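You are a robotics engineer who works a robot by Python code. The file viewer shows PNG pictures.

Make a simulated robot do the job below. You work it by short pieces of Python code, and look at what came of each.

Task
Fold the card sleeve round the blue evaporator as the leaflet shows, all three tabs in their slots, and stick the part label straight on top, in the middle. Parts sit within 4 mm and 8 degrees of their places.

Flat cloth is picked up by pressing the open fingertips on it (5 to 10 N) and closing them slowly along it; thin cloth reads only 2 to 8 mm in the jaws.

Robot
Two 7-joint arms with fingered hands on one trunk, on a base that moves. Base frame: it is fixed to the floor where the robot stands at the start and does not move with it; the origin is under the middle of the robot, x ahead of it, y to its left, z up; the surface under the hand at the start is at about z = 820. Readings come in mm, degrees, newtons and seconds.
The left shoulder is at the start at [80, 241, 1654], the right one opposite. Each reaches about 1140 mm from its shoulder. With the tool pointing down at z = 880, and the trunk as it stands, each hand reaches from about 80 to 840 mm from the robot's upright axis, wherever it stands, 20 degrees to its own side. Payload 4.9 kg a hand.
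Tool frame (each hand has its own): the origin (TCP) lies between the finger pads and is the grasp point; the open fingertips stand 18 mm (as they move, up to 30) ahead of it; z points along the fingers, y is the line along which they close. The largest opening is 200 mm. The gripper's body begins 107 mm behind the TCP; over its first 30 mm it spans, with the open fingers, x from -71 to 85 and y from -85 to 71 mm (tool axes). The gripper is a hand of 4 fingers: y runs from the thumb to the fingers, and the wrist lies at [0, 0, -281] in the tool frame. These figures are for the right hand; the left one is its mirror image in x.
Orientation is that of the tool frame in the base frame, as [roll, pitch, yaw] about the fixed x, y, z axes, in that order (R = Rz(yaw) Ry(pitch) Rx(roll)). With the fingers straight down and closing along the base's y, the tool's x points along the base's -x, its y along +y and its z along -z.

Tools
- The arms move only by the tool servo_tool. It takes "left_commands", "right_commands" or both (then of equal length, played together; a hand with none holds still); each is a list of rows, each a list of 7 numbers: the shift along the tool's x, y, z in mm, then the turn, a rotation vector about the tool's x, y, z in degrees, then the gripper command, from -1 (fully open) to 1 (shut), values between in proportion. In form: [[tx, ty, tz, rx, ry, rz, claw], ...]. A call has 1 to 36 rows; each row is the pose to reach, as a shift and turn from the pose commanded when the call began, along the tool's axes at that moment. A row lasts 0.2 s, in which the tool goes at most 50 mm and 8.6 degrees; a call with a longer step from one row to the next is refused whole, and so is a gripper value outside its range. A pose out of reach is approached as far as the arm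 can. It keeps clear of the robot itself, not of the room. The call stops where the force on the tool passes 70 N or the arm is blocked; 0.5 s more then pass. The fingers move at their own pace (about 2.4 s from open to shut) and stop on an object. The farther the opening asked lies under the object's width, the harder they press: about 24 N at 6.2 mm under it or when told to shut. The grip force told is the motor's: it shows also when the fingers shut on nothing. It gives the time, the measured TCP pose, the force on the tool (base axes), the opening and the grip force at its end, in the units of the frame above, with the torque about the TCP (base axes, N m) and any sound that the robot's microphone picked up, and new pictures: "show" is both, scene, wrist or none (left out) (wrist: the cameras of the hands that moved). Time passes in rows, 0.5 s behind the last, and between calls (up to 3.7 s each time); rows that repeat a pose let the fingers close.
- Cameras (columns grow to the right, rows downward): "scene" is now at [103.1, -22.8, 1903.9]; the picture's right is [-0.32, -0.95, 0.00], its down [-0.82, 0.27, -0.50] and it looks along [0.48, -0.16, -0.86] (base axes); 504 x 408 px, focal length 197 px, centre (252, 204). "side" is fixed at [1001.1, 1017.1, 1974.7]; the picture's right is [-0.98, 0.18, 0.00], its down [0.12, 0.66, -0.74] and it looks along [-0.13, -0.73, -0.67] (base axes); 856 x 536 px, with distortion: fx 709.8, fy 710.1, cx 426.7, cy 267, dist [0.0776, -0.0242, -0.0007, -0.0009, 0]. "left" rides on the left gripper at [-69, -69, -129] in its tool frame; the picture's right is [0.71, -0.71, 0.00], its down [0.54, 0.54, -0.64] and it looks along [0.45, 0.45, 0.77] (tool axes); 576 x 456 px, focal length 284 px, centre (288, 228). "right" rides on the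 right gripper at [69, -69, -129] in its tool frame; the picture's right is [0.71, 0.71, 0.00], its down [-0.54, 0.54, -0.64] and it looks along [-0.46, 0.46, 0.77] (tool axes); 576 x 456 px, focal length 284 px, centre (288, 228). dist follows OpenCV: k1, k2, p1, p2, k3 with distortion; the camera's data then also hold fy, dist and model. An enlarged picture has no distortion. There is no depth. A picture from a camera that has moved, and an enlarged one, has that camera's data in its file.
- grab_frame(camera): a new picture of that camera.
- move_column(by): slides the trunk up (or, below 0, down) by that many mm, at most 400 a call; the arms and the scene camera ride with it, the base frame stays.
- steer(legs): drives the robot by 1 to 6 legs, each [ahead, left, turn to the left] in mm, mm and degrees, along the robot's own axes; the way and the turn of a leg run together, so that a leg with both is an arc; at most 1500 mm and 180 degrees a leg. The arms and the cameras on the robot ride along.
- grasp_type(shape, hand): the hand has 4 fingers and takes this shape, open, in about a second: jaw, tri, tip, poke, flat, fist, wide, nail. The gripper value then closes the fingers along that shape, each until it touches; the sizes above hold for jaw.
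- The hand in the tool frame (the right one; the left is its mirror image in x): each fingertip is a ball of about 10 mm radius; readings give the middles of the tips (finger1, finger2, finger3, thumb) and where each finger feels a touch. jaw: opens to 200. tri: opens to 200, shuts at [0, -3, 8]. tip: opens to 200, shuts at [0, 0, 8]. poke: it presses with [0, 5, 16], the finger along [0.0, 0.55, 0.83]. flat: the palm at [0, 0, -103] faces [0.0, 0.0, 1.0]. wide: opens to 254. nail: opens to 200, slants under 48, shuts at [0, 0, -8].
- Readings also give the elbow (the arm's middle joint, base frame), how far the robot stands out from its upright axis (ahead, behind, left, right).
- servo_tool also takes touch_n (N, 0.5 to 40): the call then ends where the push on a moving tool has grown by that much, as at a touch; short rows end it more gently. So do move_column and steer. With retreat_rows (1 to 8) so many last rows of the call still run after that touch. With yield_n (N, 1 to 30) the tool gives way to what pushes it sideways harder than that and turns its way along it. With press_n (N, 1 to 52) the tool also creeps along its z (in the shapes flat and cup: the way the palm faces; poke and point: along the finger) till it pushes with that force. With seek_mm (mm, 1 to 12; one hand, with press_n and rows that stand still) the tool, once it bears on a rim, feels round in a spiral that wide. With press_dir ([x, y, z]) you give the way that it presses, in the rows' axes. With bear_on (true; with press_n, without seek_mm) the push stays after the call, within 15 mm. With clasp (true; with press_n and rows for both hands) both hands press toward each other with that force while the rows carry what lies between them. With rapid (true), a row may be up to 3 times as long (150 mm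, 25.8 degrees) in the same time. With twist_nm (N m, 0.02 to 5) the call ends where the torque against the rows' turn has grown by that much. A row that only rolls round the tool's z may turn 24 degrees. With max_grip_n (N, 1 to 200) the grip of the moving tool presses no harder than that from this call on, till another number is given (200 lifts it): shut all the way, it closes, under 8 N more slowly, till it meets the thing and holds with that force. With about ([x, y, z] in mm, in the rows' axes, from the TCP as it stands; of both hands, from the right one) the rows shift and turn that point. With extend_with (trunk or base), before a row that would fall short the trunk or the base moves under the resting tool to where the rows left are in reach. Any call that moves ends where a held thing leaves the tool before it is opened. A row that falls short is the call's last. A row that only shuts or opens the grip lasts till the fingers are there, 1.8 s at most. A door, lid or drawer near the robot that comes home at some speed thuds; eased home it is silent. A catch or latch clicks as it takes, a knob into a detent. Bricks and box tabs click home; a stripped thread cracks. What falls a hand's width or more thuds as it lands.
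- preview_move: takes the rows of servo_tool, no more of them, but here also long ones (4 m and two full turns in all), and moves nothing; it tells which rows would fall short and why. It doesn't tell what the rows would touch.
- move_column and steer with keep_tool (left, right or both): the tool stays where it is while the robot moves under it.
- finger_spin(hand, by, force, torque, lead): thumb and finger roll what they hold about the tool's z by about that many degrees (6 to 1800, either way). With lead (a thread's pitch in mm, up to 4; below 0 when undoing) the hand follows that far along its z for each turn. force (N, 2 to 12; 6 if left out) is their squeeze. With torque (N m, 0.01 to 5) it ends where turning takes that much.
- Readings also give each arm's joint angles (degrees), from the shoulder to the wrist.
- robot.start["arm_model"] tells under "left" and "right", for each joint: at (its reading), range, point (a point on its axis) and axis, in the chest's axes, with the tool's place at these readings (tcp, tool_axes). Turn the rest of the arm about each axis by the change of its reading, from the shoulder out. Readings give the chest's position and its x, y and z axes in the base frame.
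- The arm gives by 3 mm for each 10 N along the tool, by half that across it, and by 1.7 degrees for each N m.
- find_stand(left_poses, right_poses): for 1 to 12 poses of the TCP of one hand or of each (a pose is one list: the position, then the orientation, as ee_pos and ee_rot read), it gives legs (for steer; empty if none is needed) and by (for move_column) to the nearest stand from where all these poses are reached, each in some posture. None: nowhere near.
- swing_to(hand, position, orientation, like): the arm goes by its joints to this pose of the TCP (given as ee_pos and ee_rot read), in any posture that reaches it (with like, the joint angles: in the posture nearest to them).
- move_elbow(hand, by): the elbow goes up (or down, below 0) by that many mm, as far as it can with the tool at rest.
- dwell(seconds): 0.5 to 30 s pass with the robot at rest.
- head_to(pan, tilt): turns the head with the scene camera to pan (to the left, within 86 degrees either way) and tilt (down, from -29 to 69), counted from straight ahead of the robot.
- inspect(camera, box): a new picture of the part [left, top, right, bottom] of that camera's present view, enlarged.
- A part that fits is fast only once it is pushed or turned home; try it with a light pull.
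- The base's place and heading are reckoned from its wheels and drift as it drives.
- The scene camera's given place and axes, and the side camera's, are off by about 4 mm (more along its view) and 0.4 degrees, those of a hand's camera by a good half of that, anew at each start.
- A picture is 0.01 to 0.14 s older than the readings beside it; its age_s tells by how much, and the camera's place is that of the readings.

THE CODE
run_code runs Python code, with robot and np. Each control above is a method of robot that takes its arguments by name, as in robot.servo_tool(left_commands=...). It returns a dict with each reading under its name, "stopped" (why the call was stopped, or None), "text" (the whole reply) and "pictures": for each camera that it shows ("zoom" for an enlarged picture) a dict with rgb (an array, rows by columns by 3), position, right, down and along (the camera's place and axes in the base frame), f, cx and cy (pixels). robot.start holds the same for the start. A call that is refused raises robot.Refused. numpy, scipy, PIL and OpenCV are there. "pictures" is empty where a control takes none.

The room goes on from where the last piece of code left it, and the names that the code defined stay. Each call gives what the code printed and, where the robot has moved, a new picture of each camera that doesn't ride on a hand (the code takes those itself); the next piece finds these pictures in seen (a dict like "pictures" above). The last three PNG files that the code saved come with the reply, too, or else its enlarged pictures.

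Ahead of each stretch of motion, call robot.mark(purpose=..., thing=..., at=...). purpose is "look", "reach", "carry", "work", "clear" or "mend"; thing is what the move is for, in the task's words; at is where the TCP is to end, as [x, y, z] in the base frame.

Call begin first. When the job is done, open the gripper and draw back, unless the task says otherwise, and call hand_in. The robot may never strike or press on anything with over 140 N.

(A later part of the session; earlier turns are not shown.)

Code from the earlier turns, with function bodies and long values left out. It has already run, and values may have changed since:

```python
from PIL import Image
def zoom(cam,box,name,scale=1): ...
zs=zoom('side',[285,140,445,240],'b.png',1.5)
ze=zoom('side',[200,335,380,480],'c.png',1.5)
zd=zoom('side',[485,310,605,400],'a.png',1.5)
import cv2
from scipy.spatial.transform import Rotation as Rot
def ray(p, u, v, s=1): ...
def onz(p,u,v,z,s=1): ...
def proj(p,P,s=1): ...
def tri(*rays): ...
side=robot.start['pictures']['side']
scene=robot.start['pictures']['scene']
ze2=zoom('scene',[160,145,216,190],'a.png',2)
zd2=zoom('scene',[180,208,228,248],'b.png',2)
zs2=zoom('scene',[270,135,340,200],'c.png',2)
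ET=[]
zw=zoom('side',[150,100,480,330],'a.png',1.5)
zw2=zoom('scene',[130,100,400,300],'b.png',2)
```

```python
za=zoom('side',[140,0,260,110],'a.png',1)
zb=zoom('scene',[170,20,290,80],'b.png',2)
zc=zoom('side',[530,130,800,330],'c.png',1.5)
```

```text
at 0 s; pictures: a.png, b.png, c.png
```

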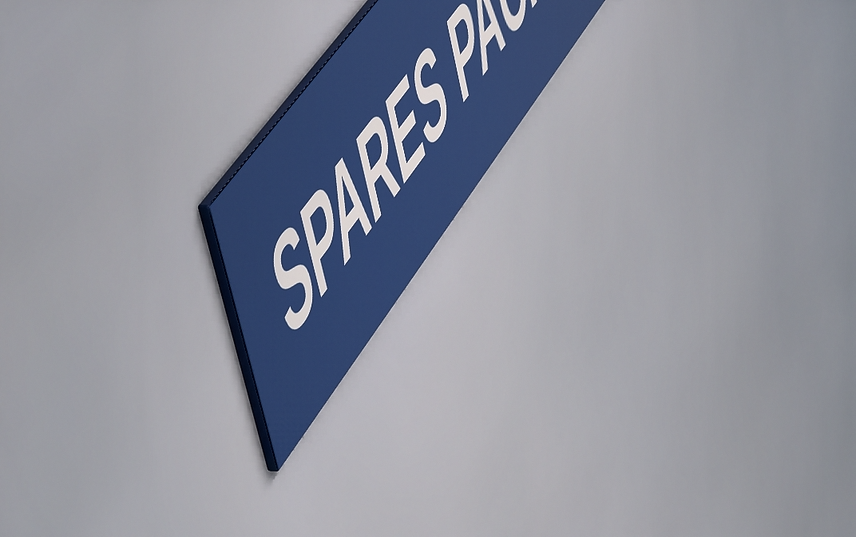

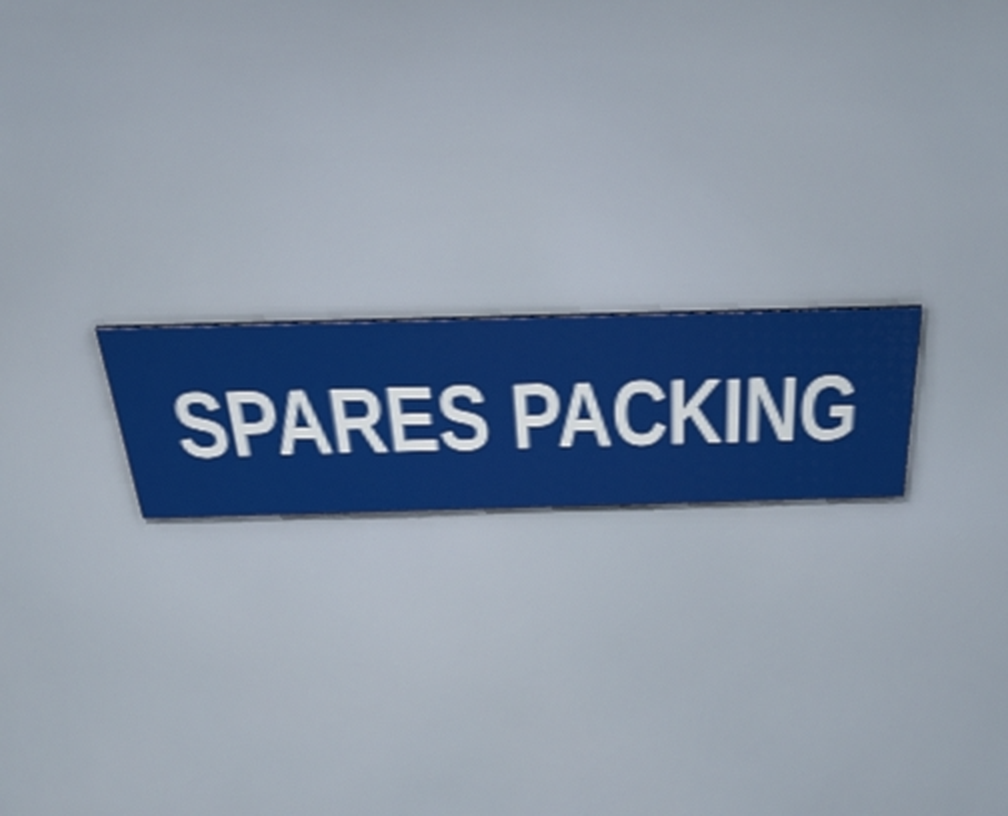

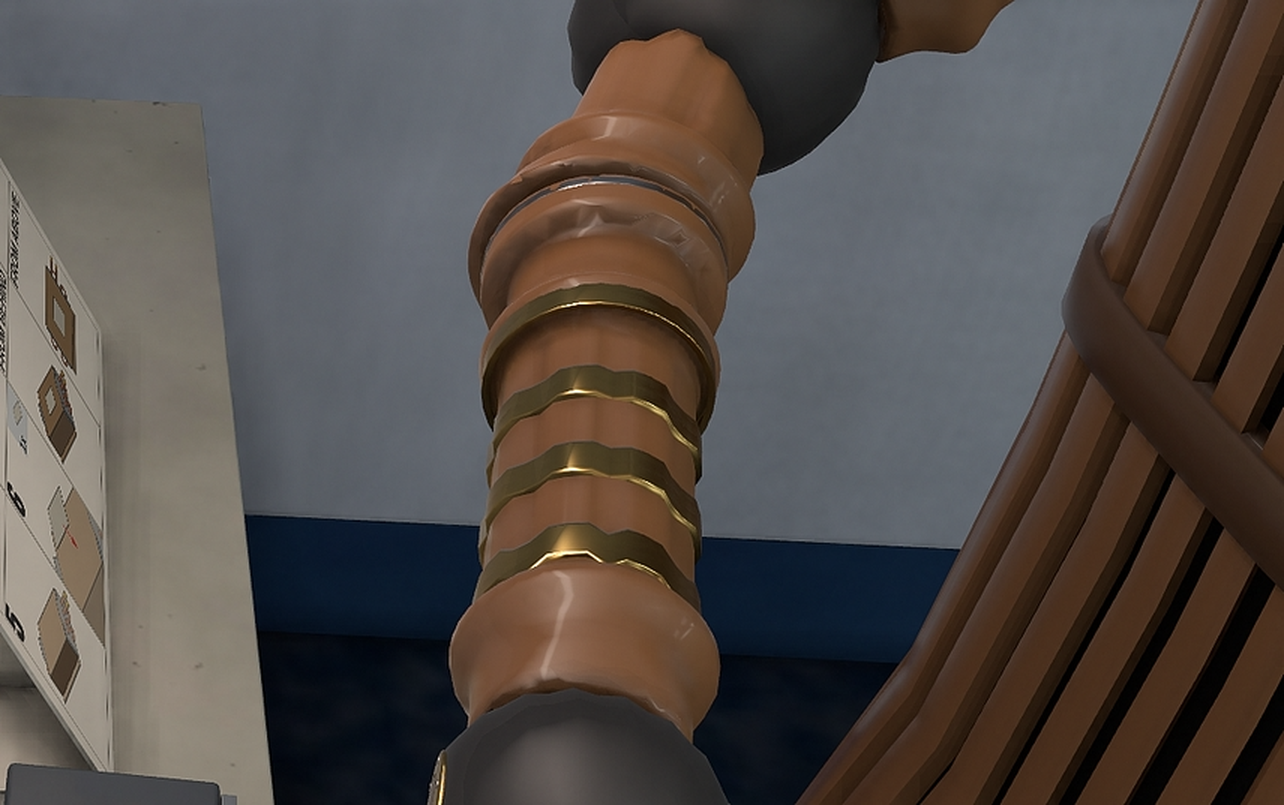

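```python
TH=np.radians(-14.6)
U=np.array([np.cos(TH),np.sin(TH),0]);V=np.array([-np.sin(TH),np.cos(TH),0]);Z=np.array([0,0,1.])
RT=np.array([U,V,Z]).T
def toT(P): return RT.T@np.array(P,float)
def frT(P): return RT@np.array(P,float)
for a,b in [((209,206),(96,327)),((278,470),(143,517))]:
    t=tri(ray(za,*a),ray(zb,*b,2));print('sign',toT(t[0]),t[1])
print('right skirting',toT(onz(zc,262,632,0,1.5)),toT(onz(zc,890,662,0,1.5)),toT(onz(zw2,835,760,0,2)),toT(onz(zw2,772,562,0,2)))
# room corner: vertical line
o1,d1=ray(zw,700,80,1.5);o2,d2=ray(zw2,900,135,2)
s=np.linalg.solve(np.array([d1[:2],-d2[:2]]).T,(o2-o1)[:2]);print('corner',toT(o1+s[0]*d1))
print('table corners')
for n,a,b in[('farL',(side,189,520,1),(zw2,104,250,2)),('nearR',(zc,201,102,1.5),(zw2,802,552,2))]:
    t=tri(ray(*a),ray(*b));print(n,toT(t[0]),t[1])
for z in (810,815):
    print(z,[toT(onz(zw2,u,v,z,2)) for u,v in[(104,250),(562,231),(60,598),(790,552)]],toT(onz(zs,268,54,z,1.5)),toT(onz(zs,108,513,z,1.5)))
print([toT(e) for e in ET],toT(np.mean(ET,0)))
print('label',toT([558.3,115,889.5]))
for n,(u,v) in dict(nearR=(1166,228),nearL=(1126,553),farR=(168,186),farL=(56,505),c1R=(793,213),c1L=(724,533),c2R=(640,206),c2L=(565,525),c3R=(310,193),c3L=(210,511)).items():
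    print(n,toT(onz(zs,u,v,811,1.5)))
print('side cam',toT(side['position']))
```

```text
sign [1191.3  247.1 1508.5] [4.3, 4.3]
sign [1191.4  247.9 1419.1] [4.1, 4.1]
right skirting [ 297.4 -868.8   -0. ] [-316.9 -870.7    0. ] [ 230.6 -905.2    0. ] [ 721.  -894.1    0. ]
corner [1192.6 -892.1  697.4]
table corners
farL [1172.6  631.7  815.8] [5.2, 5.2]
nearR [ 471.1 -561.3  814.9] [0.7, 0.7]
810 [array([1184.9,  634.4,  810. ]), array([1176.3, -284. ,  810. ]), array([474.5, 578.4, 810. ]), array([ 473.3, -544.7,  810. ])] [1170.2 -567.2  810. ] [1171.3 -281.6  810. ]
815 [array([1179.9,  631.5,  815. ]), array([1171.4, -282.6,  815. ]), array([472.8, 575.8, 815. ]), array([ 471.6, -542.2,  815. ])] [1168.3 -559.5  815. ] [1169.4 -275.1  815. ]
[array([995.9, 512.4, 865.5]), array([1107.3,  517.5,  866.2]), array([1005.1,  310.4,  864.6]), array([1116.5,  315.3,  864.4])] [1056.2  413.9  865.1]
label [511.3 252.  889.5]
nearR [ 826.8 -475.5  811. ]
nearL [ 826.9 -283.2  811. ]
farR [1189.7 -476.   811. ]
farL [1189.4 -283.4  811. ]
c1R [ 961.5 -475.2  811. ]
c1L [ 962.3 -284.3  811. ]
c2R [1017.2 -475.6  811. ]
c2L [1016.2 -284.9  811. ]
c3R [1137.5 -475.2  811. ]
c3L [1136.8 -283.9  811. ]
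side cam [ 712.4 1236.6 1974.7]
at 0 s; pictures: none, as the robot has not moved
```

```python
def silh(p,u,v,s=1):
    o,d=ray(p,u,v,s); t=-(o[:2]@d[:2])/(d[:2]@d[:2]); X=o+t*d; return round(np.linalg.norm(X[:2])),round(X[2])
for u,v in[(1200,0),(1112,215),(1063,320),(1030,410),(915,650),(800,803)]: print(silh(zc,u,v,1.5))
for u,v in[(592,470),(600,440),(820,90),(850,30)]: print('side',silh(side,u,v))
def R_of(rpy): return Rot.from_euler('xyz',rpy,degrees=True).as_matrix()
def rpy_of(R): return Rot.from_matrix(R).as_euler('xyz',degrees=True)
def Rz(a): return Rot.from_euler('z',a,degrees=True).as_matrix()
RD=np.diag([-1.,1,-1])
# left hand over the evaporator, its camera toward the robot
Rg=Rz(-12-135)@RD
print(Rg@np.array([-69,-69,-129]))
for dz in (0,):
    P=[list(np.r_[1126.4,134.3,z,rpy_of(Rg)]) for z in (852,950)]
    r=robot.find_stand(left_poses=P); print(r['text'])
am=robot.start['arm_model']
for h in('left','right'):
    pts=np.array(am[h]['point']);print(h,np.linalg.norm(pts[3]-pts[1]),np.linalg.norm(pts[5]-pts[3]),np.linalg.norm(np.array(am[h]['tcp'])-pts[5]))
```

```text
(75, 1237)
(76, 1109)
(79, 1039)
(78, 978)
(87, 790)
(117, 644)
side (283, -80)
side (284, 87)
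side (81, 1314)
side (74, 1430)
[-95.4  20.3 129. ]
legs: [[450.0, 0.0, 0.0]]
by: -200.0
left 449.1715262569523 414.81758641600527 280.71027768858056
right 449.1525687336097 414.88045266076347 280.7095830213141
at 0 s; pictures: scene, side
```

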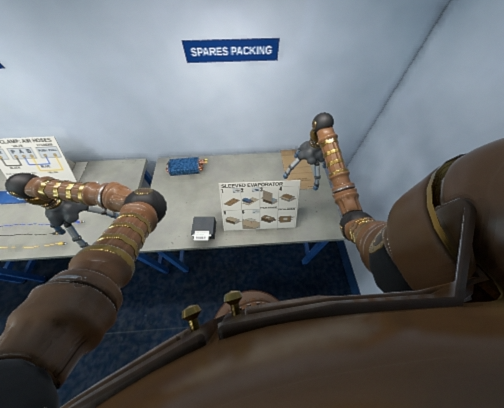

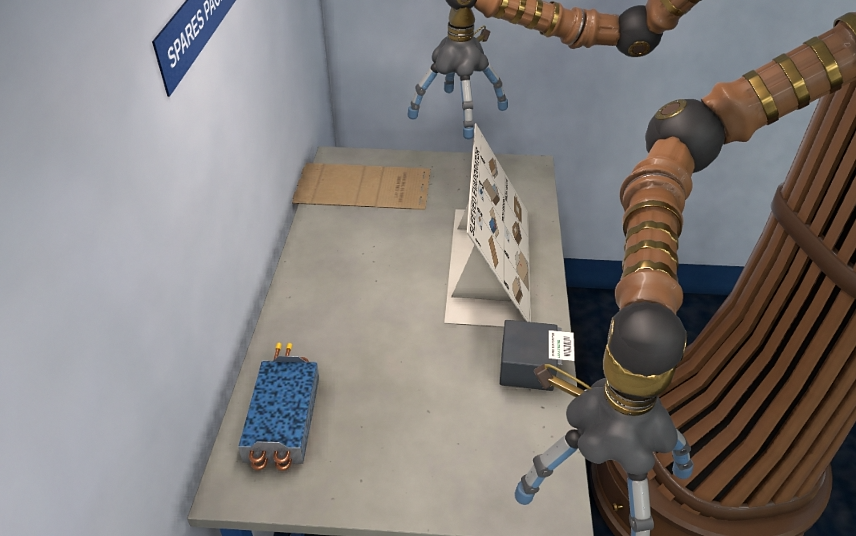

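```python
z5=zoom('scene',[140,235,360,300],'a.png',2)
for u,v in[(205,672),(135,680),(652,642)]: print(toT(onz(zw2,u,v,0,2)))
z6=zoom('left',[200,0,330,100],'b.png',1.5)
z7=zoom('side',[170,440,400,536],'c.png',1)
```

```text
[532.5 603.5   0. ]
[524.6 775.3   0. ]
[ 531.7 -528.     0. ]
at 0 s; pictures: a.png, b.png, c.png
```

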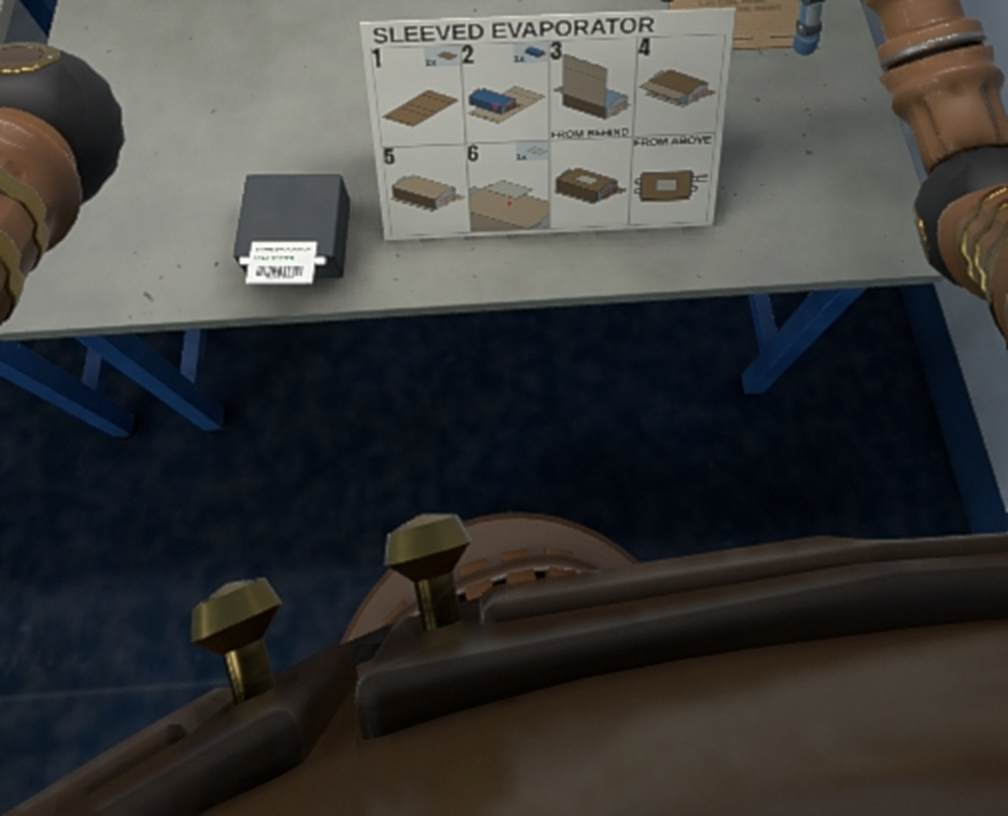

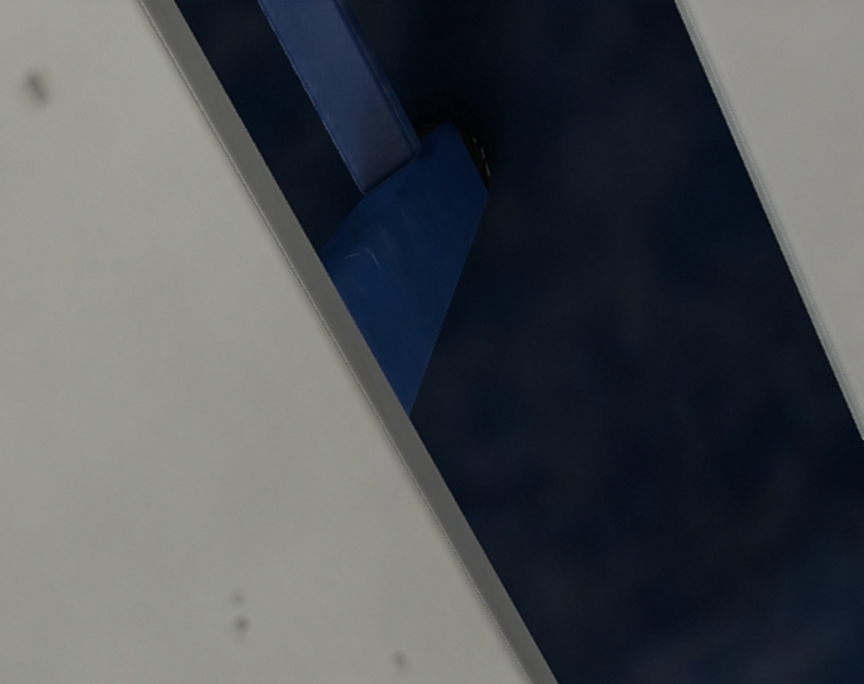

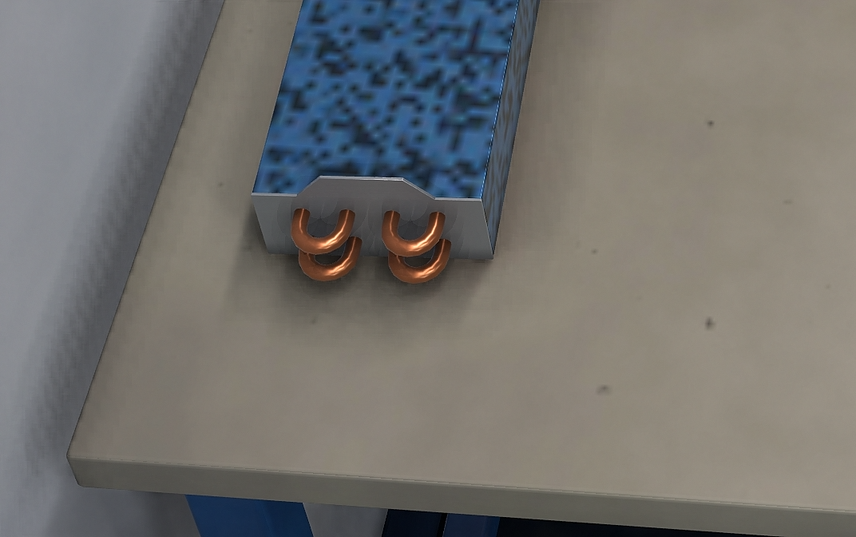

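```python
S={}
def upd(r):
    S.update({k:v for k,v in r.items() if k not in('pictures','text')}); return r
upd(robot.start)
def pose(h): return np.array(S[h+'_ee_pos'],float),R_of(S[h+'_ee_rot'])
def brief(r,hs=('left','right')):
    print('t',r.get('time_s'),'stopped',r.get('stopped'))
    for h in hs:
        p,R=pose(h)
        print(h,'T',toT(p),'z',np.round(RT.T@R[:,2],2).tolist(),'F',toT(S[h+'_wrist_force']),'M',S[h+'_moment'],'open',S[h+'_opening'],'grip',S[h+'_grasp_force'],'elbow',toT(S[h+'_elbow']),'wrist',toT(p-281*R[:,2]),'q',S[h+'_joint angles'])
robot.mark(purpose='reach',thing='card sleeve',at=[float(x) for x in frT([930,-365,823])])
r=upd(robot.steer(legs=[[296,-209,-14.4]]))
print(r['text'])
if not r['stopped']:
    r=upd(robot.move_column(by=-170)); print(r['text']); brief(r)
```

```text
time_s: 2.9
left_ee_pos: [1043.7, 100.4, 1111.8]
left_ee_rot: [180.0, 0.0, 165.2]
left_wrist_force: [0.4, 0.5, 0.1]
left_moment: [0.01, 0.0, -0.01]
left_opening: 200.0
left_grasp_force: 0.0
left_shape: jaw
left_fingertips: [[-109.9, 0.3, 7.5], [-0.3, 110.4, 7.9], [110.0, -0.5, 7.6], [0.1, -109.8, 8.7]]
left_joint angles: [-16.2, 56.2, 83.8, 83.0, -55.6, -91.1, 25.5]
left_elbow: [745.6, -191.5, 1409.2]
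right_ee_pos: [759.0, -892.0, 1108.9]
right_ee_rot: [180.0, 0.0, 165.1]
right_wrist_force: [0.4, -0.2, 0.1]
right_moment: [-0.02, -0.03, 0.01]
right_opening: 199.9
right_grasp_force: 0.0
right_shape: jaw
right_fingertips: [[108.4, 0.0, 8.6], [0.3, 109.2, 8.0], [-109.3, 0.1, 7.7], [0.1, -110.3, 8.0]]
right_joint angles: [58.2, 31.4, -48.7, 89.7, 24.6, -109.7, -95.1]
right_elbow: [384.0, -737.5, 1286.2]
trunk travel left (down, up): [-672.0, 168.0]
robot x, y, heading: [265.1, -245.8, -15.2]
stands out: [785.0, 300.0, 656.0, 616.0]
chest position: [270.4, -247.8, 1653.1]
chest axes: [[0.9664, -0.2571, -0.0034], [0.2571, 0.9664, -0.0003], [0.0034, -0.0006, 1.0]]
head pan, tilt: [-18.4, 59.6]
time_s: 5.6
left_ee_pos: [1044.5, 97.5, 943.0]
left_ee_rot: [179.9, -0.1, 165.1]
left_wrist_force: [0.8, 0.0, 0.6]
left_moment: [-0.01, 0.0, 0.02]
left_opening: 200.0
left_grasp_force: 0.0
left_shape: jaw
left_fingertips: [[-109.9, 0.3, 7.5], [-0.3, 110.4, 7.9], [110.0, -0.5, 7.6], [0.1, -109.8, 8.7]]
left_joint angles: [-16.1, 56.2, 83.7, 82.8, -55.6, -91.1, 25.6]
left_elbow: [743.0, -192.5, 1238.4]
right_ee_pos: [760.2, -892.3, 937.4]
right_ee_rot: [179.9, -0.1, 165.1]
right_wrist_force: [-0.5, -0.1, -0.5]
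right_moment: [0.02, 0.0, 0.02]
right_opening: 199.9
right_grasp_force: 0.0
right_shape: jaw
right_fingertips: [[108.4, 0.0, 8.6], [0.3, 109.2, 8.0], [-109.3, 0.1, 7.7], [0.1, -110.3, 8.0]]
right_joint angles: [58.2, 31.5, -48.9, 89.6, 24.7, -109.5, -95.0]
right_elbow: [381.8, -739.8, 1119.2]
trunk travel left (down, up): [-502.0, 338.0]
robot x, y, heading: [265.3, -246.0, -15.2]
stands out: [786.0, 300.0, 655.0, 616.0]
chest position: [268.7, -251.2, 1485.2]
chest axes: [[0.9664, -0.257, -0.0043], [0.257, 0.9664, 0.0007], [0.004, -0.0018, 1.0]]
head pan, tilt: [-18.4, 59.6]
t 5.6 stopped None
left T [986.2 357.6 943. ] z [-0.0, 0.0, -1.0] F [0.8 0.2 0.6] M [-0.01, 0.0, 0.02] open 200.0 grip 0.0 elbow [ 767.5    1.  1238.4] wrist [ 986.7  357.1 1224. ] q [-16.1, 56.2, 83.7, 82.8, -55.6, -91.1, 25.6]
right T [ 960.6 -671.9  937.4] z [-0.0, 0.0, -1.0] F [-0.5 -0.2 -0.5] M [0.02, 0.0, 0.02] open 199.9 grip 0.0 elbow [ 556.  -619.7 1119.2] wrist [ 961.1 -672.4 1218.4] q [58.2, 31.5, -48.9, 89.6, 24.7, -109.5, -95.0]
at 6 s; pictures: scene, side
```

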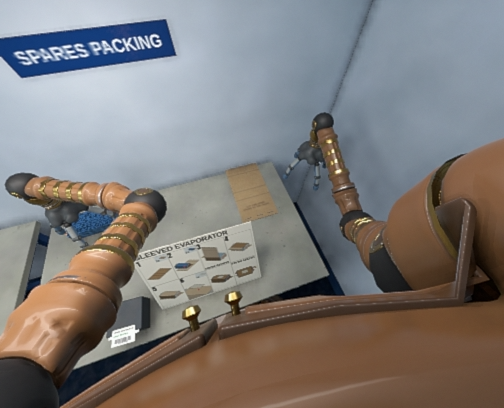

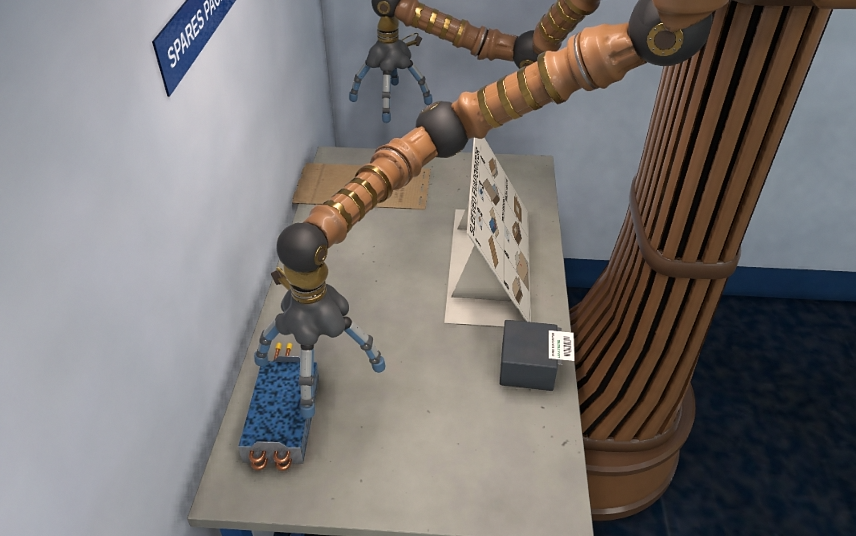

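```python
def grab(c,name=None,scale=2):
    p=robot.grab_frame(camera=c)['pictures'][c]
    if name: Image.fromarray(p['rgb']).resize((int(p['rgb'].shape[1]*scale),int(p['rgb'].shape[0]*scale)),Image.LANCZOS).save(name)
    return p
p1L=grab('left','a.png');p1R=grab('right','b.png')
zs3=zoom('scene',[215,152,305,226],'c.png',2)
```

```text
at 6 s; pictures: a.png, b.png, c.png
```

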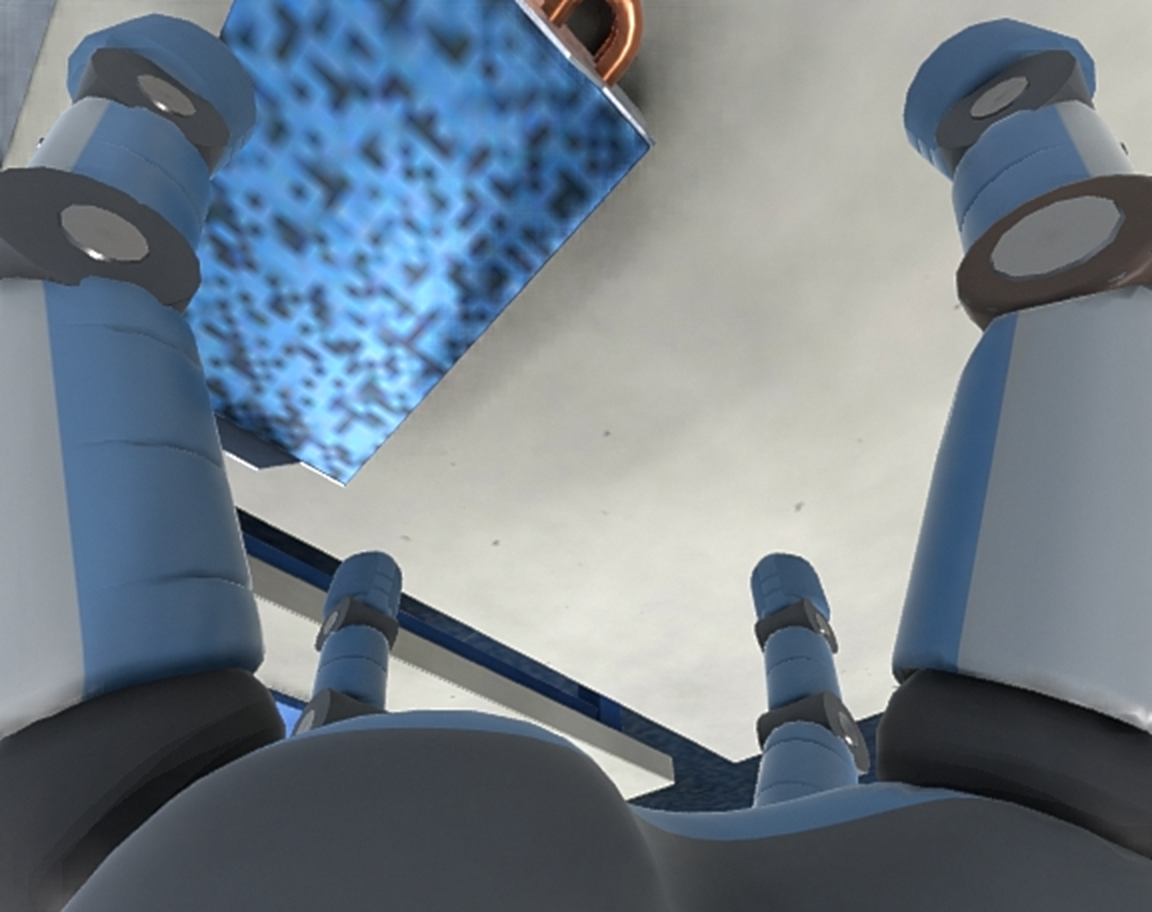

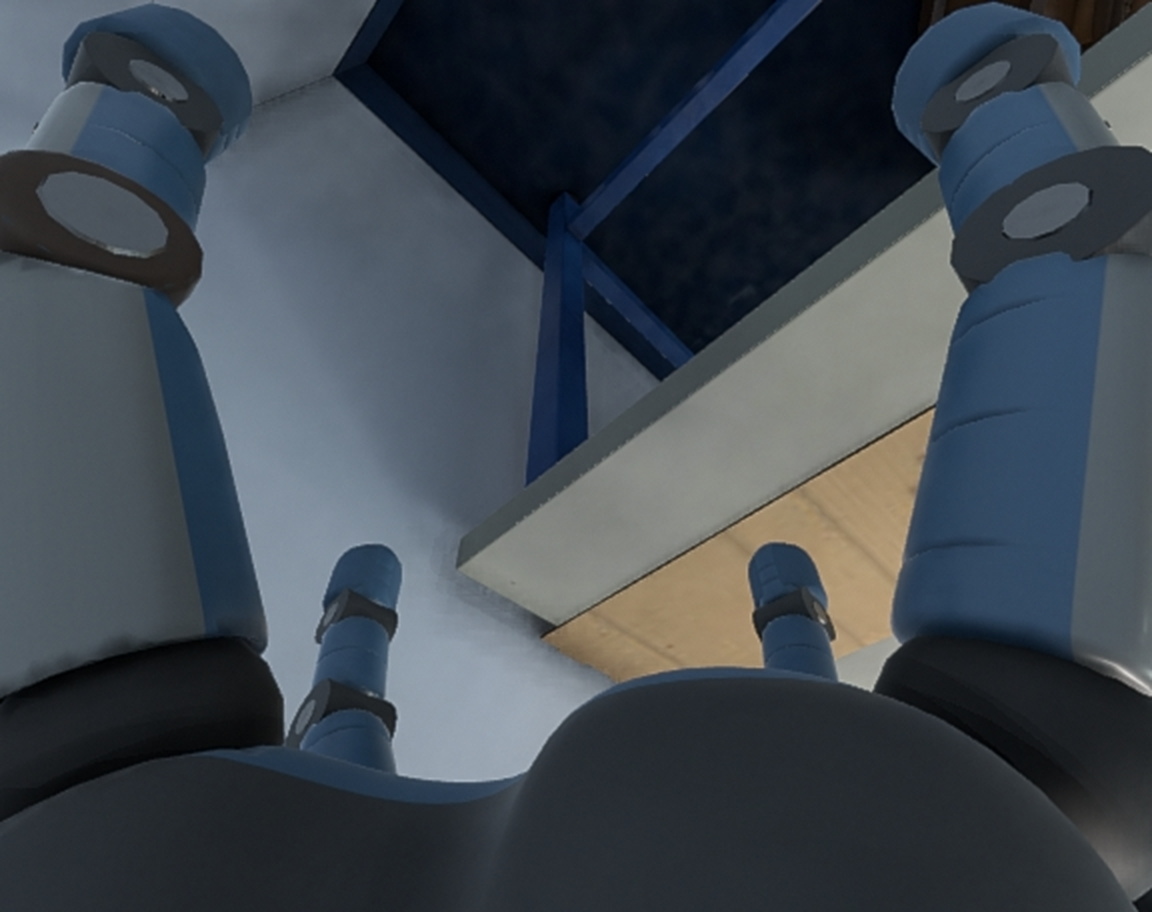

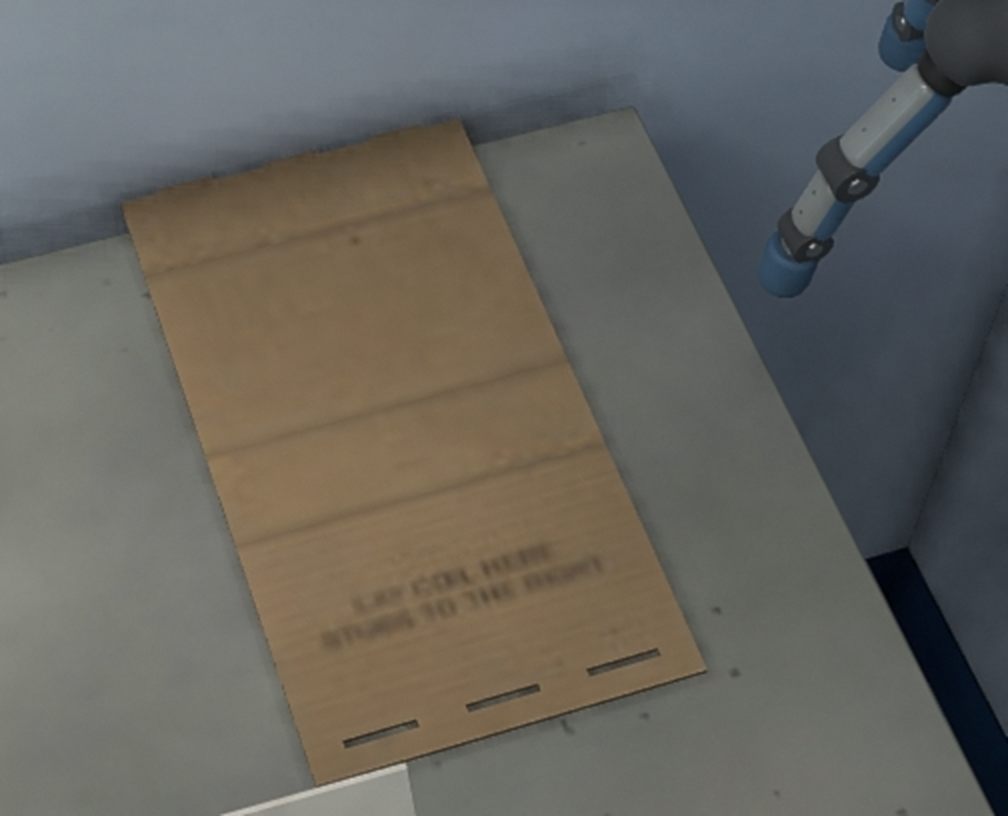

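```python
for z in (814,818,822):
    print('z',z)
    print(' evap',toT(onz(p1L,655,144,z+50,2)),toT(onz(p1L,346,486,z+50,2)))
    print(' R cam table',toT(onz(p1R,457,568,z,2)),toT(onz(p1R,940,205,z,2)),'card',toT(onz(p1R,543,637,z+3,2)),toT(onz(p1R,932,409,z+3,2)))
    print(' head table',toT(onz(zs3,635,107,z,2)),toT(onz(zs3,995,815,z,2)),'card',[toT(onz(zs3,u,v,z+3,2)) for u,v in[(460,119),(122,205),(707,671),(316,786),(604,443),(238,548)]])
print(toT(tri(ray(p1R,457,568,2),ray(zs3,635,107,2))[0]),toT(tri(ray(p1R,543,637,2),ray(zs3,460,119,2))[0]))
print('room corner floor',toT(onz(p1R,368,62,0,2)), 'skirt top',toT(onz(p1R,333,74,100,2)),toT(onz(zs3,908,548,100,2)))
print(robot.grab_frame(camera='side')['pictures']['side']['position'])
```

```text
z 814
 evap [1006.9  300.   864. ] [999.7 508.4 864. ]
 R cam table [1170.  -579.3  814. ] [ 833.6 -579.5  814. ] card [1187.2 -482.4  817. ] [ 881.  -480.8  817. ]
 head table [1173.8 -581.3  814. ] [ 719.  -579.5  814. ] card [array([1194.3, -484.4,  817. ]), array([1194.9, -290.4,  817. ]), array([ 829.5, -481.6,  817. ]), array([ 831.9, -287.1,  817. ]), array([ 966.8, -482.2,  817. ]), array([ 966.6, -289. ,  817. ])]
z 818
 evap [1007.8  299.7  868. ] [1000.7  504.2  868. ]
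 R cam table [1165.5 -581.9  818. ] [ 834.5 -582.1  818. ] card [1182.5 -486.5  821. ] [ 881.2 -485.   821. ]
 head table [1170.5 -579.6  818. ] [ 717.7 -577.8  818. ] card [array([1190.9, -483.2,  821. ]), array([1191.6, -290. ,  821. ]), array([ 827.7, -480.3,  821. ]), array([ 830.1, -286.7,  821. ]), array([ 964.4, -480.9,  821. ]), array([ 964.3, -288.6,  821. ])]
z 822
 evap [1008.7  299.5  872. ] [1001.8  500.   872. ]
 R cam table [1161.1 -584.4  822. ] [ 835.4 -584.6  822. ] card [1177.7 -490.7  825. ] [ 881.3 -489.2  825. ]
 head table [1167.2 -577.9  822. ] [ 716.4 -576.2  822. ] card [array([1187.5, -481.9,  825. ]), array([1188.2, -289.6,  825. ]), array([ 825.9, -479.1,  825. ]), array([ 828.3, -286.3,  825. ]), array([ 962. , -479.7,  825. ]), array([ 961.9, -288.2,  825. ])]
[1170.6 -579.9  815.5] [1189.3 -482.8  818.7]
room corner floor [1183.8 -900.5    0. ] skirt top [1203.6 -913.2  100. ] [1205.9 -918.6  100. ]
[1001.1 1017.1 1974.7]
at 6 s; pictures: none, as the robot has not moved
```

```python
from scipy.interpolate import PchipInterpolator
from scipy.spatial.transform import Slerp
CL={'left':-1.0,'right':-1.0}
def Rcam(h,az,zdir=(0,0,-1)):
    # table-frame -> base rotation: tool along zdir (table axes), camera toward azimuth az (or a vector)
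    z=np.array(zdir,float);z/=np.linalg.norm(z)
    c=np.array([np.cos(np.radians(az)),np.sin(np.radians(az)),0]) if np.isscalar(az) else np.array(az,float)
    c=c-(c@z)*z;c/=np.linalg.norm(c)
    ct=np.array([1,-1,0.]) if h=='right' else np.array([-1,-1,0.]);ct/=np.sqrt(2)
    A=np.array([ct,np.cross([0,0,1],ct),[0,0,1]]).T;B=np.array([c,np.cross(z,c),z]).T
    return RT@B@A.T
def plan(h,wps,v=40,w=7.5,n=None,start=None,ease=True,ramp=0.25):
    # wps: (pos in table axes or None, R or None, claw or None)
    p0,R0=start if start is not None else pose(h)
    P=[p0];Rs=[R0];C=[CL[h]]
    for wp in wps:
        wp=list(wp)+[None]*(3-len(wp))
        P.append(frT(wp[0]) if wp[0] is not None else P[-1]);Rs.append(wp[1] if wp[1] is not None else Rs[-1]);C.append(wp[2] if wp[2] is not None else C[-1])
    P=np.array(P);RR=Rot.from_matrix(np.array(Rs))
    d=[max(np.linalg.norm(P[i+1]-P[i])/v,np.degrees((RR[i].inv()*RR[i+1]).magnitude())/w,1e-3) for i in range(len(P)-1)]
    t=np.r_[0,np.cumsum(d)]
    fp=PchipInterpolator(t,P) if len(P)>2 else (lambda x:P[0]+np.outer(np.atleast_1d(x)/t[-1],P[1]-P[0]))
    fr=Slerp(t,RR)
    tt=np.linspace(0,t[-1],800);pp=fp(tt);rr=fr(tt)
    ds=np.maximum(np.linalg.norm(np.diff(pp,axis=0),axis=1)/v,np.degrees((rr[:-1].inv()*rr[1:]).magnitude())/w)+1e-9
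    s=np.r_[0,np.cumsum(ds)]
    if n is None: n=int(np.ceil(s[-1]/(1-ramp) if ease else s[-1]))
    n=max(n,1)
    x=np.linspace(0,1,1001)
    vel=np.minimum(1,np.minimum(x,1-x)/ramp+1e-3) if ease else np.ones_like(x)
    pr=np.r_[0,np.cumsum((vel[1:]+vel[:-1])/2)];pr/=pr[-1]
    ti=np.clip(np.interp(np.interp(np.arange(1,n+1)/n,x,pr)*s[-1],s,tt),0,t[-1])
    return [(fp(np.array([a]))[0],fr([a]).as_matrix()[0],float(np.interp(a,t,C))) for a in ti]
def rows_of(h,poses,start=None):
    p0,R0=start if start is not None else pose(h)
    return [[float(a) for a in np.r_[R0.T@(p-p0),Rot.from_matrix(R0.T@R).as_rotvec(degrees=True),np.clip(c,-1,1)]] for p,R,c in poses]
def run(left=None,right=None,hold=0,quiet=False,**kw):
    d={h:list(ps) for h,ps in(('left',left),('right',right)) if ps is not None}
    n=max(len(x) for x in d.values())+hold
    for h in d: d[h]+= [d[h][-1]]*(n-len(d[h]))
    r=upd(robot.servo_tool(**{h+'_commands':rows_of(h,d[h]) for h in d},**kw))
    for h in d: CL[h]=d[h][-1][2]
    if not quiet:
        brief(r,list(d))
        for k in r:
            if any(s in k for s in('sound','touch','mean','short','note','hear')): print(k,r[k])
    return r
def prev(h,poses):
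    print(robot.preview_move(**{h+'_commands':rows_of(h,poses)})['text'])
def mark(purpose,thing,at): robot.mark(purpose=purpose,thing=thing,at=[round(float(x),1) for x in frT(at)])
def card(C,rho,a,b,z): 
    c,s=np.cos(np.radians(rho)),np.sin(np.radians(rho)); return np.array([C[0]+a*c-b*s,C[1]+a*s+b*c,z])
C0=(897,-385.5);rho0=-0.3
pc=card(C0,rho0,15,-15,849)
ps=plan('right',[(pc+[8,-45,55],Rcam('right',-175),-0.1),(pc+[0,0,12],Rcam('right',180+rho0),0.0)],v=42)
print(len(ps));prev('right',ps)
mark('reach','card sleeve',pc)
r=run(right=ps);print(r['text'])
p2R=grab('right','a.png')
```

```text
10
every row is in reach
right fingertips at the last pose, as now bent (base frame): [[726.0, -522.0, 854.0], [875.0, -561.0, 854.0], [835.0, -710.0, 854.0], [686.0, -671.0, 854.0]]
t 8.5 stopped None
right T [ 912.1 -399.5  860.9] z [0.0, -0.0, -1.0] F [-0.1  0.1 -0.4] M [-0.02, 0.03, -0.02] open 99.3 grip 0.1 elbow [ 508.5 -463.7 1055.4] wrist [ 911.8 -398.4 1141.9] q [38.5, 11.7, -46.8, 100.5, 8.7, -108.1, -34.4]
time_s: 8.5
left_ee_pos: [1044.1, 98.5, 940.0]
left_ee_rot: [180.0, -0.1, 165.1]
left_wrist_force: [0.0, 0.7, -0.1]
left_moment: [-0.01, 0.01, 0.02]
left_opening: 200.0
left_grasp_force: 0.0
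left_shape: jaw
left_fingertips: [[-109.9, 0.3, 7.5], [-0.3, 110.4, 7.9], [110.0, -0.5, 7.6], [0.1, -109.8, 8.7]]
left_joint angles: [-16.0, 56.2, 83.7, 82.7, -55.6, -91.0, 25.6]
left_elbow: [743.0, -192.5, 1238.4]
right_ee_pos: [782.0, -616.5, 860.9]
right_ee_rot: [-179.9, 0.2, 120.0]
right_wrist_force: [-0.1, 0.1, -0.4]
right_moment: [-0.02, 0.03, -0.02]
right_opening: 99.3
right_grasp_force: 0.1
right_shape: jaw
right_fingertips: [[59.6, -0.6, 8.1], [0.5, 59.9, 7.5], [-58.7, 0.3, 8.7], [0.4, -60.1, 8.2]]
right_joint angles: [38.5, 11.7, -46.8, 100.5, 8.7, -108.1, -34.4]
right_elbow: [375.2, -576.9, 1055.4]
right joints allow a turn about the tool's z of: [210.0, -190.0]
trunk travel left (down, up): [-502.0, 338.0]
robot x, y, heading: [265.3, -246.0, -15.2]
stands out: [786.0, 300.0, 656.0, 356.0]
chest position: [270.1, -248.3, 1484.6]
chest axes: [[0.9664, -0.257, -0.0044], [0.257, 0.9664, -0.0003], [0.0043, -0.0008, 1.0]]
head pan, tilt: [-18.4, 59.6]
at 9 s; pictures: scene, side, a.png
```

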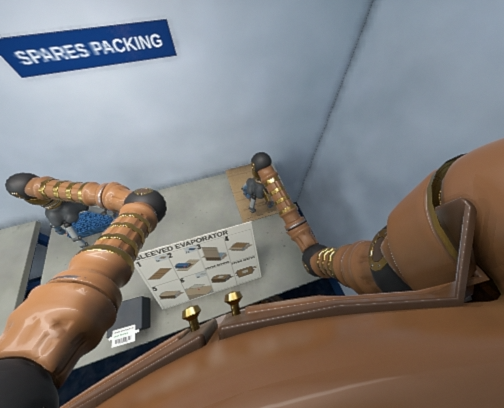

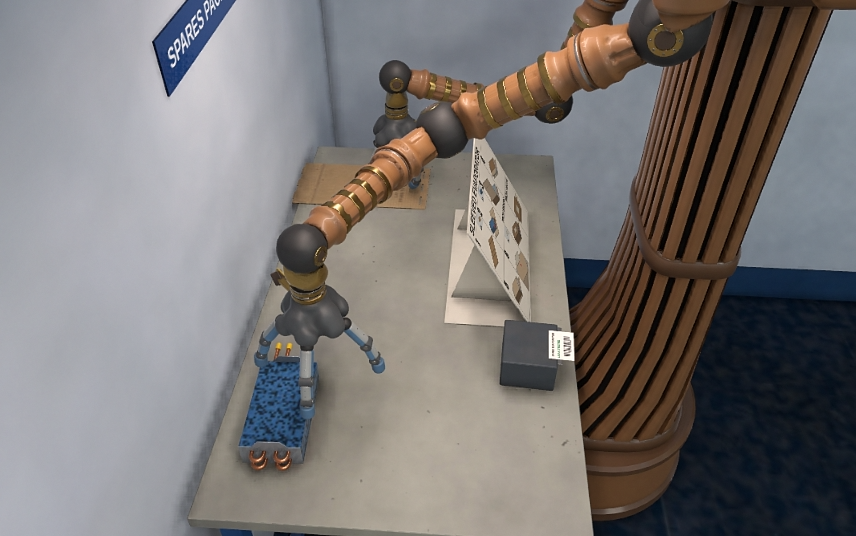

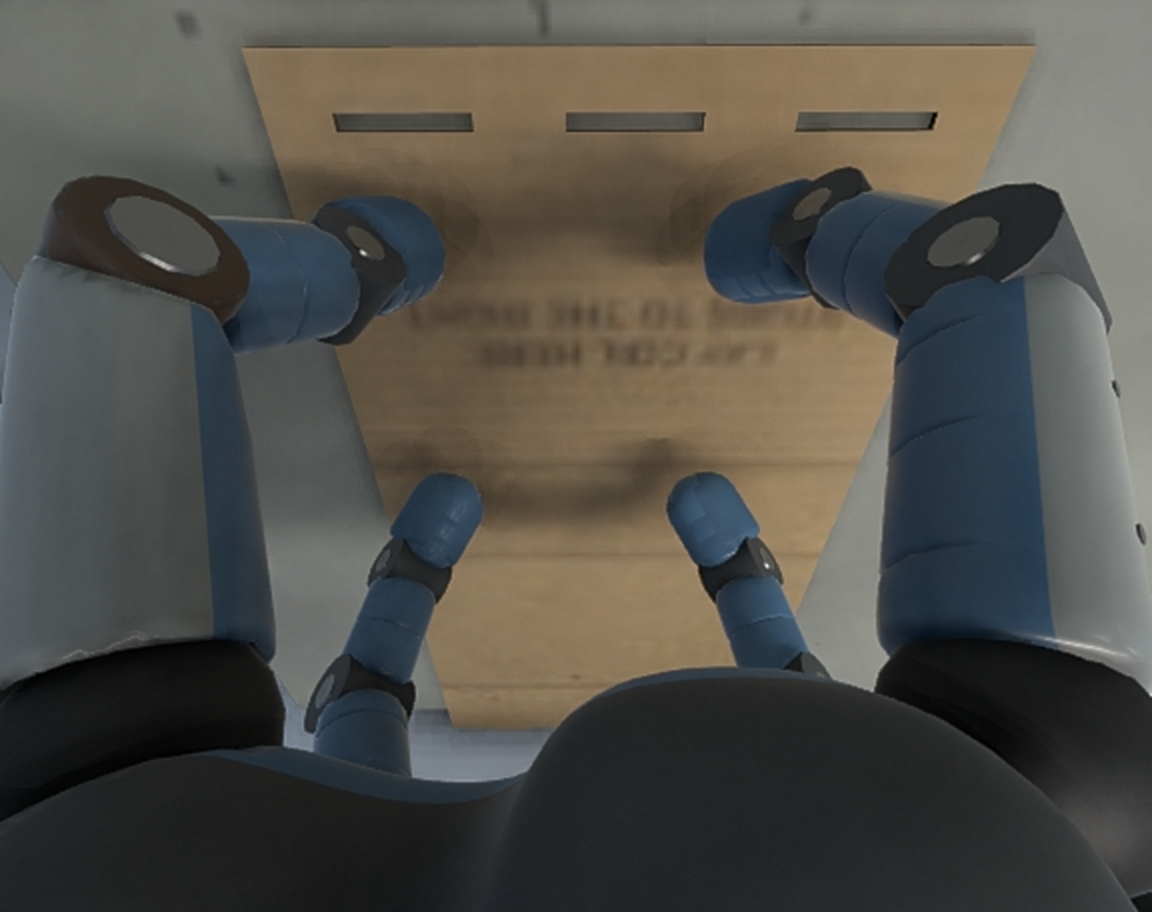

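```python
pc=card(C0,rho0,15,-15,830)
r=run(right=plan('right',[(pc,)],n=7,ease=False),touch_n=3)
print(r['text'])
zt=pose('right')[0][2]-18
print('card top',zt)
for z in (zt,zt+1.5):
  print([toT(onz(p2R,u,v,z,2)) for u,v in[(243,47),(1036,45),(333,113),(473,113),(473,131),(566,113),(705,113),(799,113),(938,113),(934,130),(372,464),(857,463),(402,557),(820,555),(440,689),(452,727)]])
```

```text
t 10.2 stopped stopped in row 6 (right hand): the force on the tool changed by as much as was asked; the commanded pose now lies on the row's line, as far along as the tool got
right T [ 910.8 -400.6  842.5] z [-0.0, -0.0, -1.0] F [-0.1  0.8  0.1] M [0.03, 0.02, 0.0] open 99.8 grip 0.1 elbow [ 501.2 -462.4 1053.3] wrist [ 910.8 -399.9 1123.5] q [38.7, 10.8, -46.6, 98.8, 7.9, -105.8, -35.2]
time_s: 10.2
left_ee_pos: [1044.3, 98.5, 939.9]
left_ee_rot: [180.0, -0.1, 165.1]
left_wrist_force: [0.8, -0.2, 0.1]
left_moment: [0.0, -0.04, 0.01]
left_opening: 200.0
left_grasp_force: 0.0
left_shape: jaw
left_fingertips: [[-109.9, 0.3, 7.5], [-0.3, 110.4, 7.9], [110.0, -0.5, 7.6], [0.1, -109.8, 8.7]]
left_joint angles: [-16.0, 56.2, 83.7, 82.7, -55.6, -91.0, 25.6]
left_elbow: [743.0, -192.5, 1238.4]
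right_ee_pos: [780.4, -617.2, 842.5]
right_ee_rot: [-179.9, 0.1, 120.0]
right_wrist_force: [0.1, 0.8, 0.1]
right_moment: [0.03, 0.02, 0.0]
right_opening: 99.8
right_grasp_force: 0.1
right_shape: jaw
right_fingertips: [[59.5, -0.2, 7.9], [0.1, 60.3, 8.7], [-58.7, 0.3, 8.7], [0.4, -60.1, 8.2]]
right_joint angles: [38.7, 10.8, -46.6, 98.8, 7.9, -105.8, -35.2]
right_elbow: [368.5, -573.8, 1053.3]
right joints allow a turn about the tool's z of: [210.0, -190.0]
trunk travel left (down, up): [-503.0, 337.0]
robot x, y, heading: [265.3, -246.0, -15.2]
stands out: [786.0, 300.0, 656.0, 352.0]
chest position: [270.3, -248.4, 1484.5]
chest axes: [[0.9664, -0.257, -0.0045], [0.257, 0.9664, -0.0003], [0.0044, -0.0009, 1.0]]
head pan, tilt: [-18.4, 59.6]
stopped in row 6 (right hand): the force on the tool changed by as much as was asked; the commanded pose now lies on the row's line, as far along as the tool got
card top 824.5
[array([ 825.7, -477.9,  824.5]), array([ 826.4, -289.6,  824.5]), array([ 839.4, -460.3,  824.5]), array([ 839.6, -424.8,  824.5]), array([ 843.6, -425.3,  824.5]), array([ 839.7, -401.2,  824.5]), array([ 839.9, -366. ,  824.5]), array([ 840.1, -342.3,  824.5]), array([ 840.3, -307.2,  824.5]), array([ 844. , -306.7,  824.5]), array([ 957.1, -478.6,  824.5]), array([ 957.3, -291.1,  824.5]), array([1012.6, -478.3,  824.5]), array([1011.7, -290.6,  824.5]), array([1131.7, -480.4,  824.5]), array([1180.5, -480.6,  824.5])]
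[array([ 825.6, -477.2,  826. ]), array([ 826.3, -290.6,  826. ]), array([ 839.1, -459.7,  826. ]), array([ 839.3, -424.5,  826. ]), array([ 843.3, -425. ,  826. ]), array([ 839.5, -401.2,  826. ]), array([ 839.7, -366.3,  826. ]), array([ 839.8, -342.8,  826. ]), array([ 840., -308.,  826.]), array([ 843.8, -307.5,  826. ]), array([ 955.8, -477.8,  826. ]), array([ 956. , -292.1,  826. ]), array([1010.8, -477.6,  826. ]), array([1009.9, -291.6,  826. ]), array([1128.8, -479.6,  826. ]), array([1177.2, -479.8,  826. ])]
at 10 s; pictures: scene, side
```

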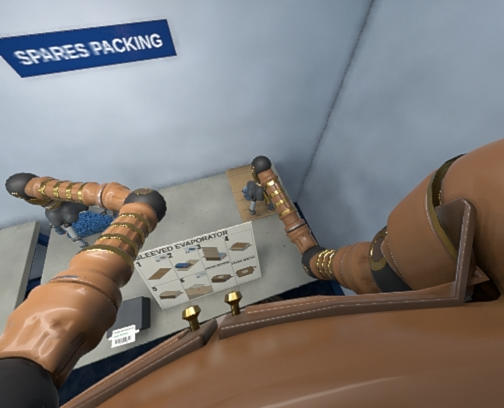

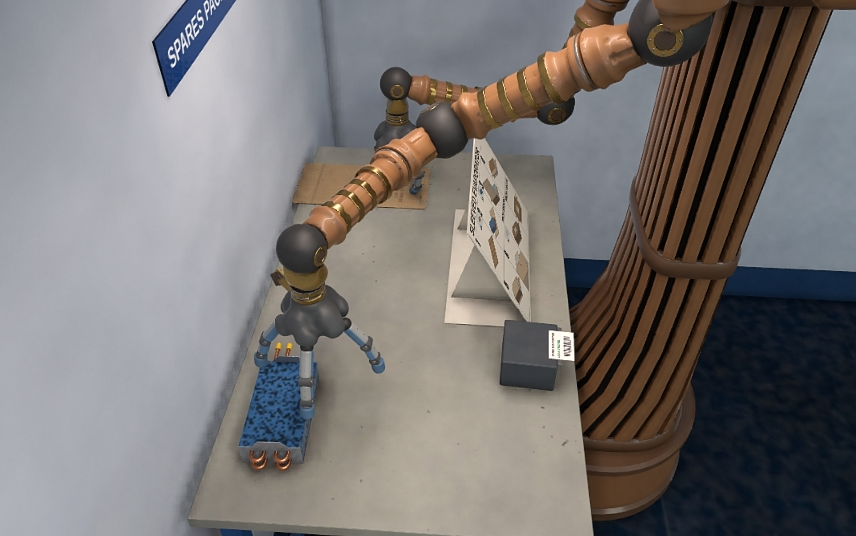

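```python
ZC=823.0
C0=(892.2,-383.7);C1=(835,-473);rho1=-12
p,R=pose('right');pT=toT(p)
end=card(C1,rho1,pT[0]-C0[0],pT[1]-C0[1],pT[2])
mid=(pT+end)/2+[-5,4,0]
ps=[(p,R,0.0)]*2+plan('right',[(mid,Rz(-5)@R),(end,Rz(rho1)@R)],v=14,w=2)
print(len(ps))
mark('carry','card sleeve',end)
r=run(right=ps,press_n=7);print(r['text'])
p3R=grab('right','a.png')
zs4=zoom('scene',[225,165,325,246],'b.png',2)
```

```text
13
t 13.2 stopped None
right T [ 850.1 -491.   842. ] z [0.0, 0.0, -1.0] F [0.7 2.8 7.3] M [0.1, -0.1, 0.01] open 100.2 grip 0.2 elbow [ 447.  -430.1 1039. ] wrist [ 850.  -491.6 1123. ] q [48.0, 1.5, -39.1, 106.5, 1.2, -107.5, -41.8]
right_touch [[61.6, 2.2, 20.3], [-3.2, 59.6, 20.3], [-60.1, -0.3, 19.1], None]
time_s: 13.2
left_ee_pos: [1044.0, 98.9, 939.9]
left_ee_rot: [180.0, -0.1, 165.1]
left_wrist_force: [0.0, 0.3, 0.2]
left_moment: [0.0, -0.02, 0.0]
left_opening: 200.0
left_grasp_force: 0.0
left_shape: jaw
left_fingertips: [[-109.9, 0.3, 7.5], [-0.3, 110.4, 7.9], [110.0, -0.5, 7.6], [0.1, -109.8, 8.7]]
left_joint angles: [-16.0, 56.2, 83.7, 82.5, -55.6, -90.9, 25.7]
left_elbow: [747.7, -193.3, 1239.3]
right_ee_pos: [698.9, -689.4, 842.0]
right_ee_rot: [179.9, -0.1, 108.3]
right_wrist_force: [1.4, 2.5, 7.3]
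right_moment: [0.1, -0.1, 0.01]
right_opening: 100.2
right_grasp_force: 0.2
right_shape: jaw
right_fingertips: [[61.5, -0.8, 8.1], [0.1, 60.3, 8.7], [-60.1, 0.0, 8.2], [0.4, -60.1, 8.2]]
right_touch: [[61.6, 2.2, 20.3], [-3.2, 59.6, 20.3], [-60.1, -0.3, 19.1], -]
right_joint angles: [48.0, 1.5, -39.1, 106.5, 1.2, -107.5, -41.8]
right_elbow: [324.1, -528.9, 1039.0]
right joints allow a turn about the tool's z of: [210.0, -130.0]
trunk travel left (down, up): [-503.0, 337.0]
robot x, y, heading: [265.3, -246.0, -15.2]
stands out: [786.0, 300.0, 656.0, 408.0]
chest position: [268.9, -248.0, 1485.0]
chest axes: [[0.9664, -0.2569, -0.0036], [0.2569, 0.9664, -0.0007], [0.0037, -0.0003, 1.0]]
head pan, tilt: [-18.4, 59.6]
at 13 s; pictures: scene, side, a.png, b.png
```

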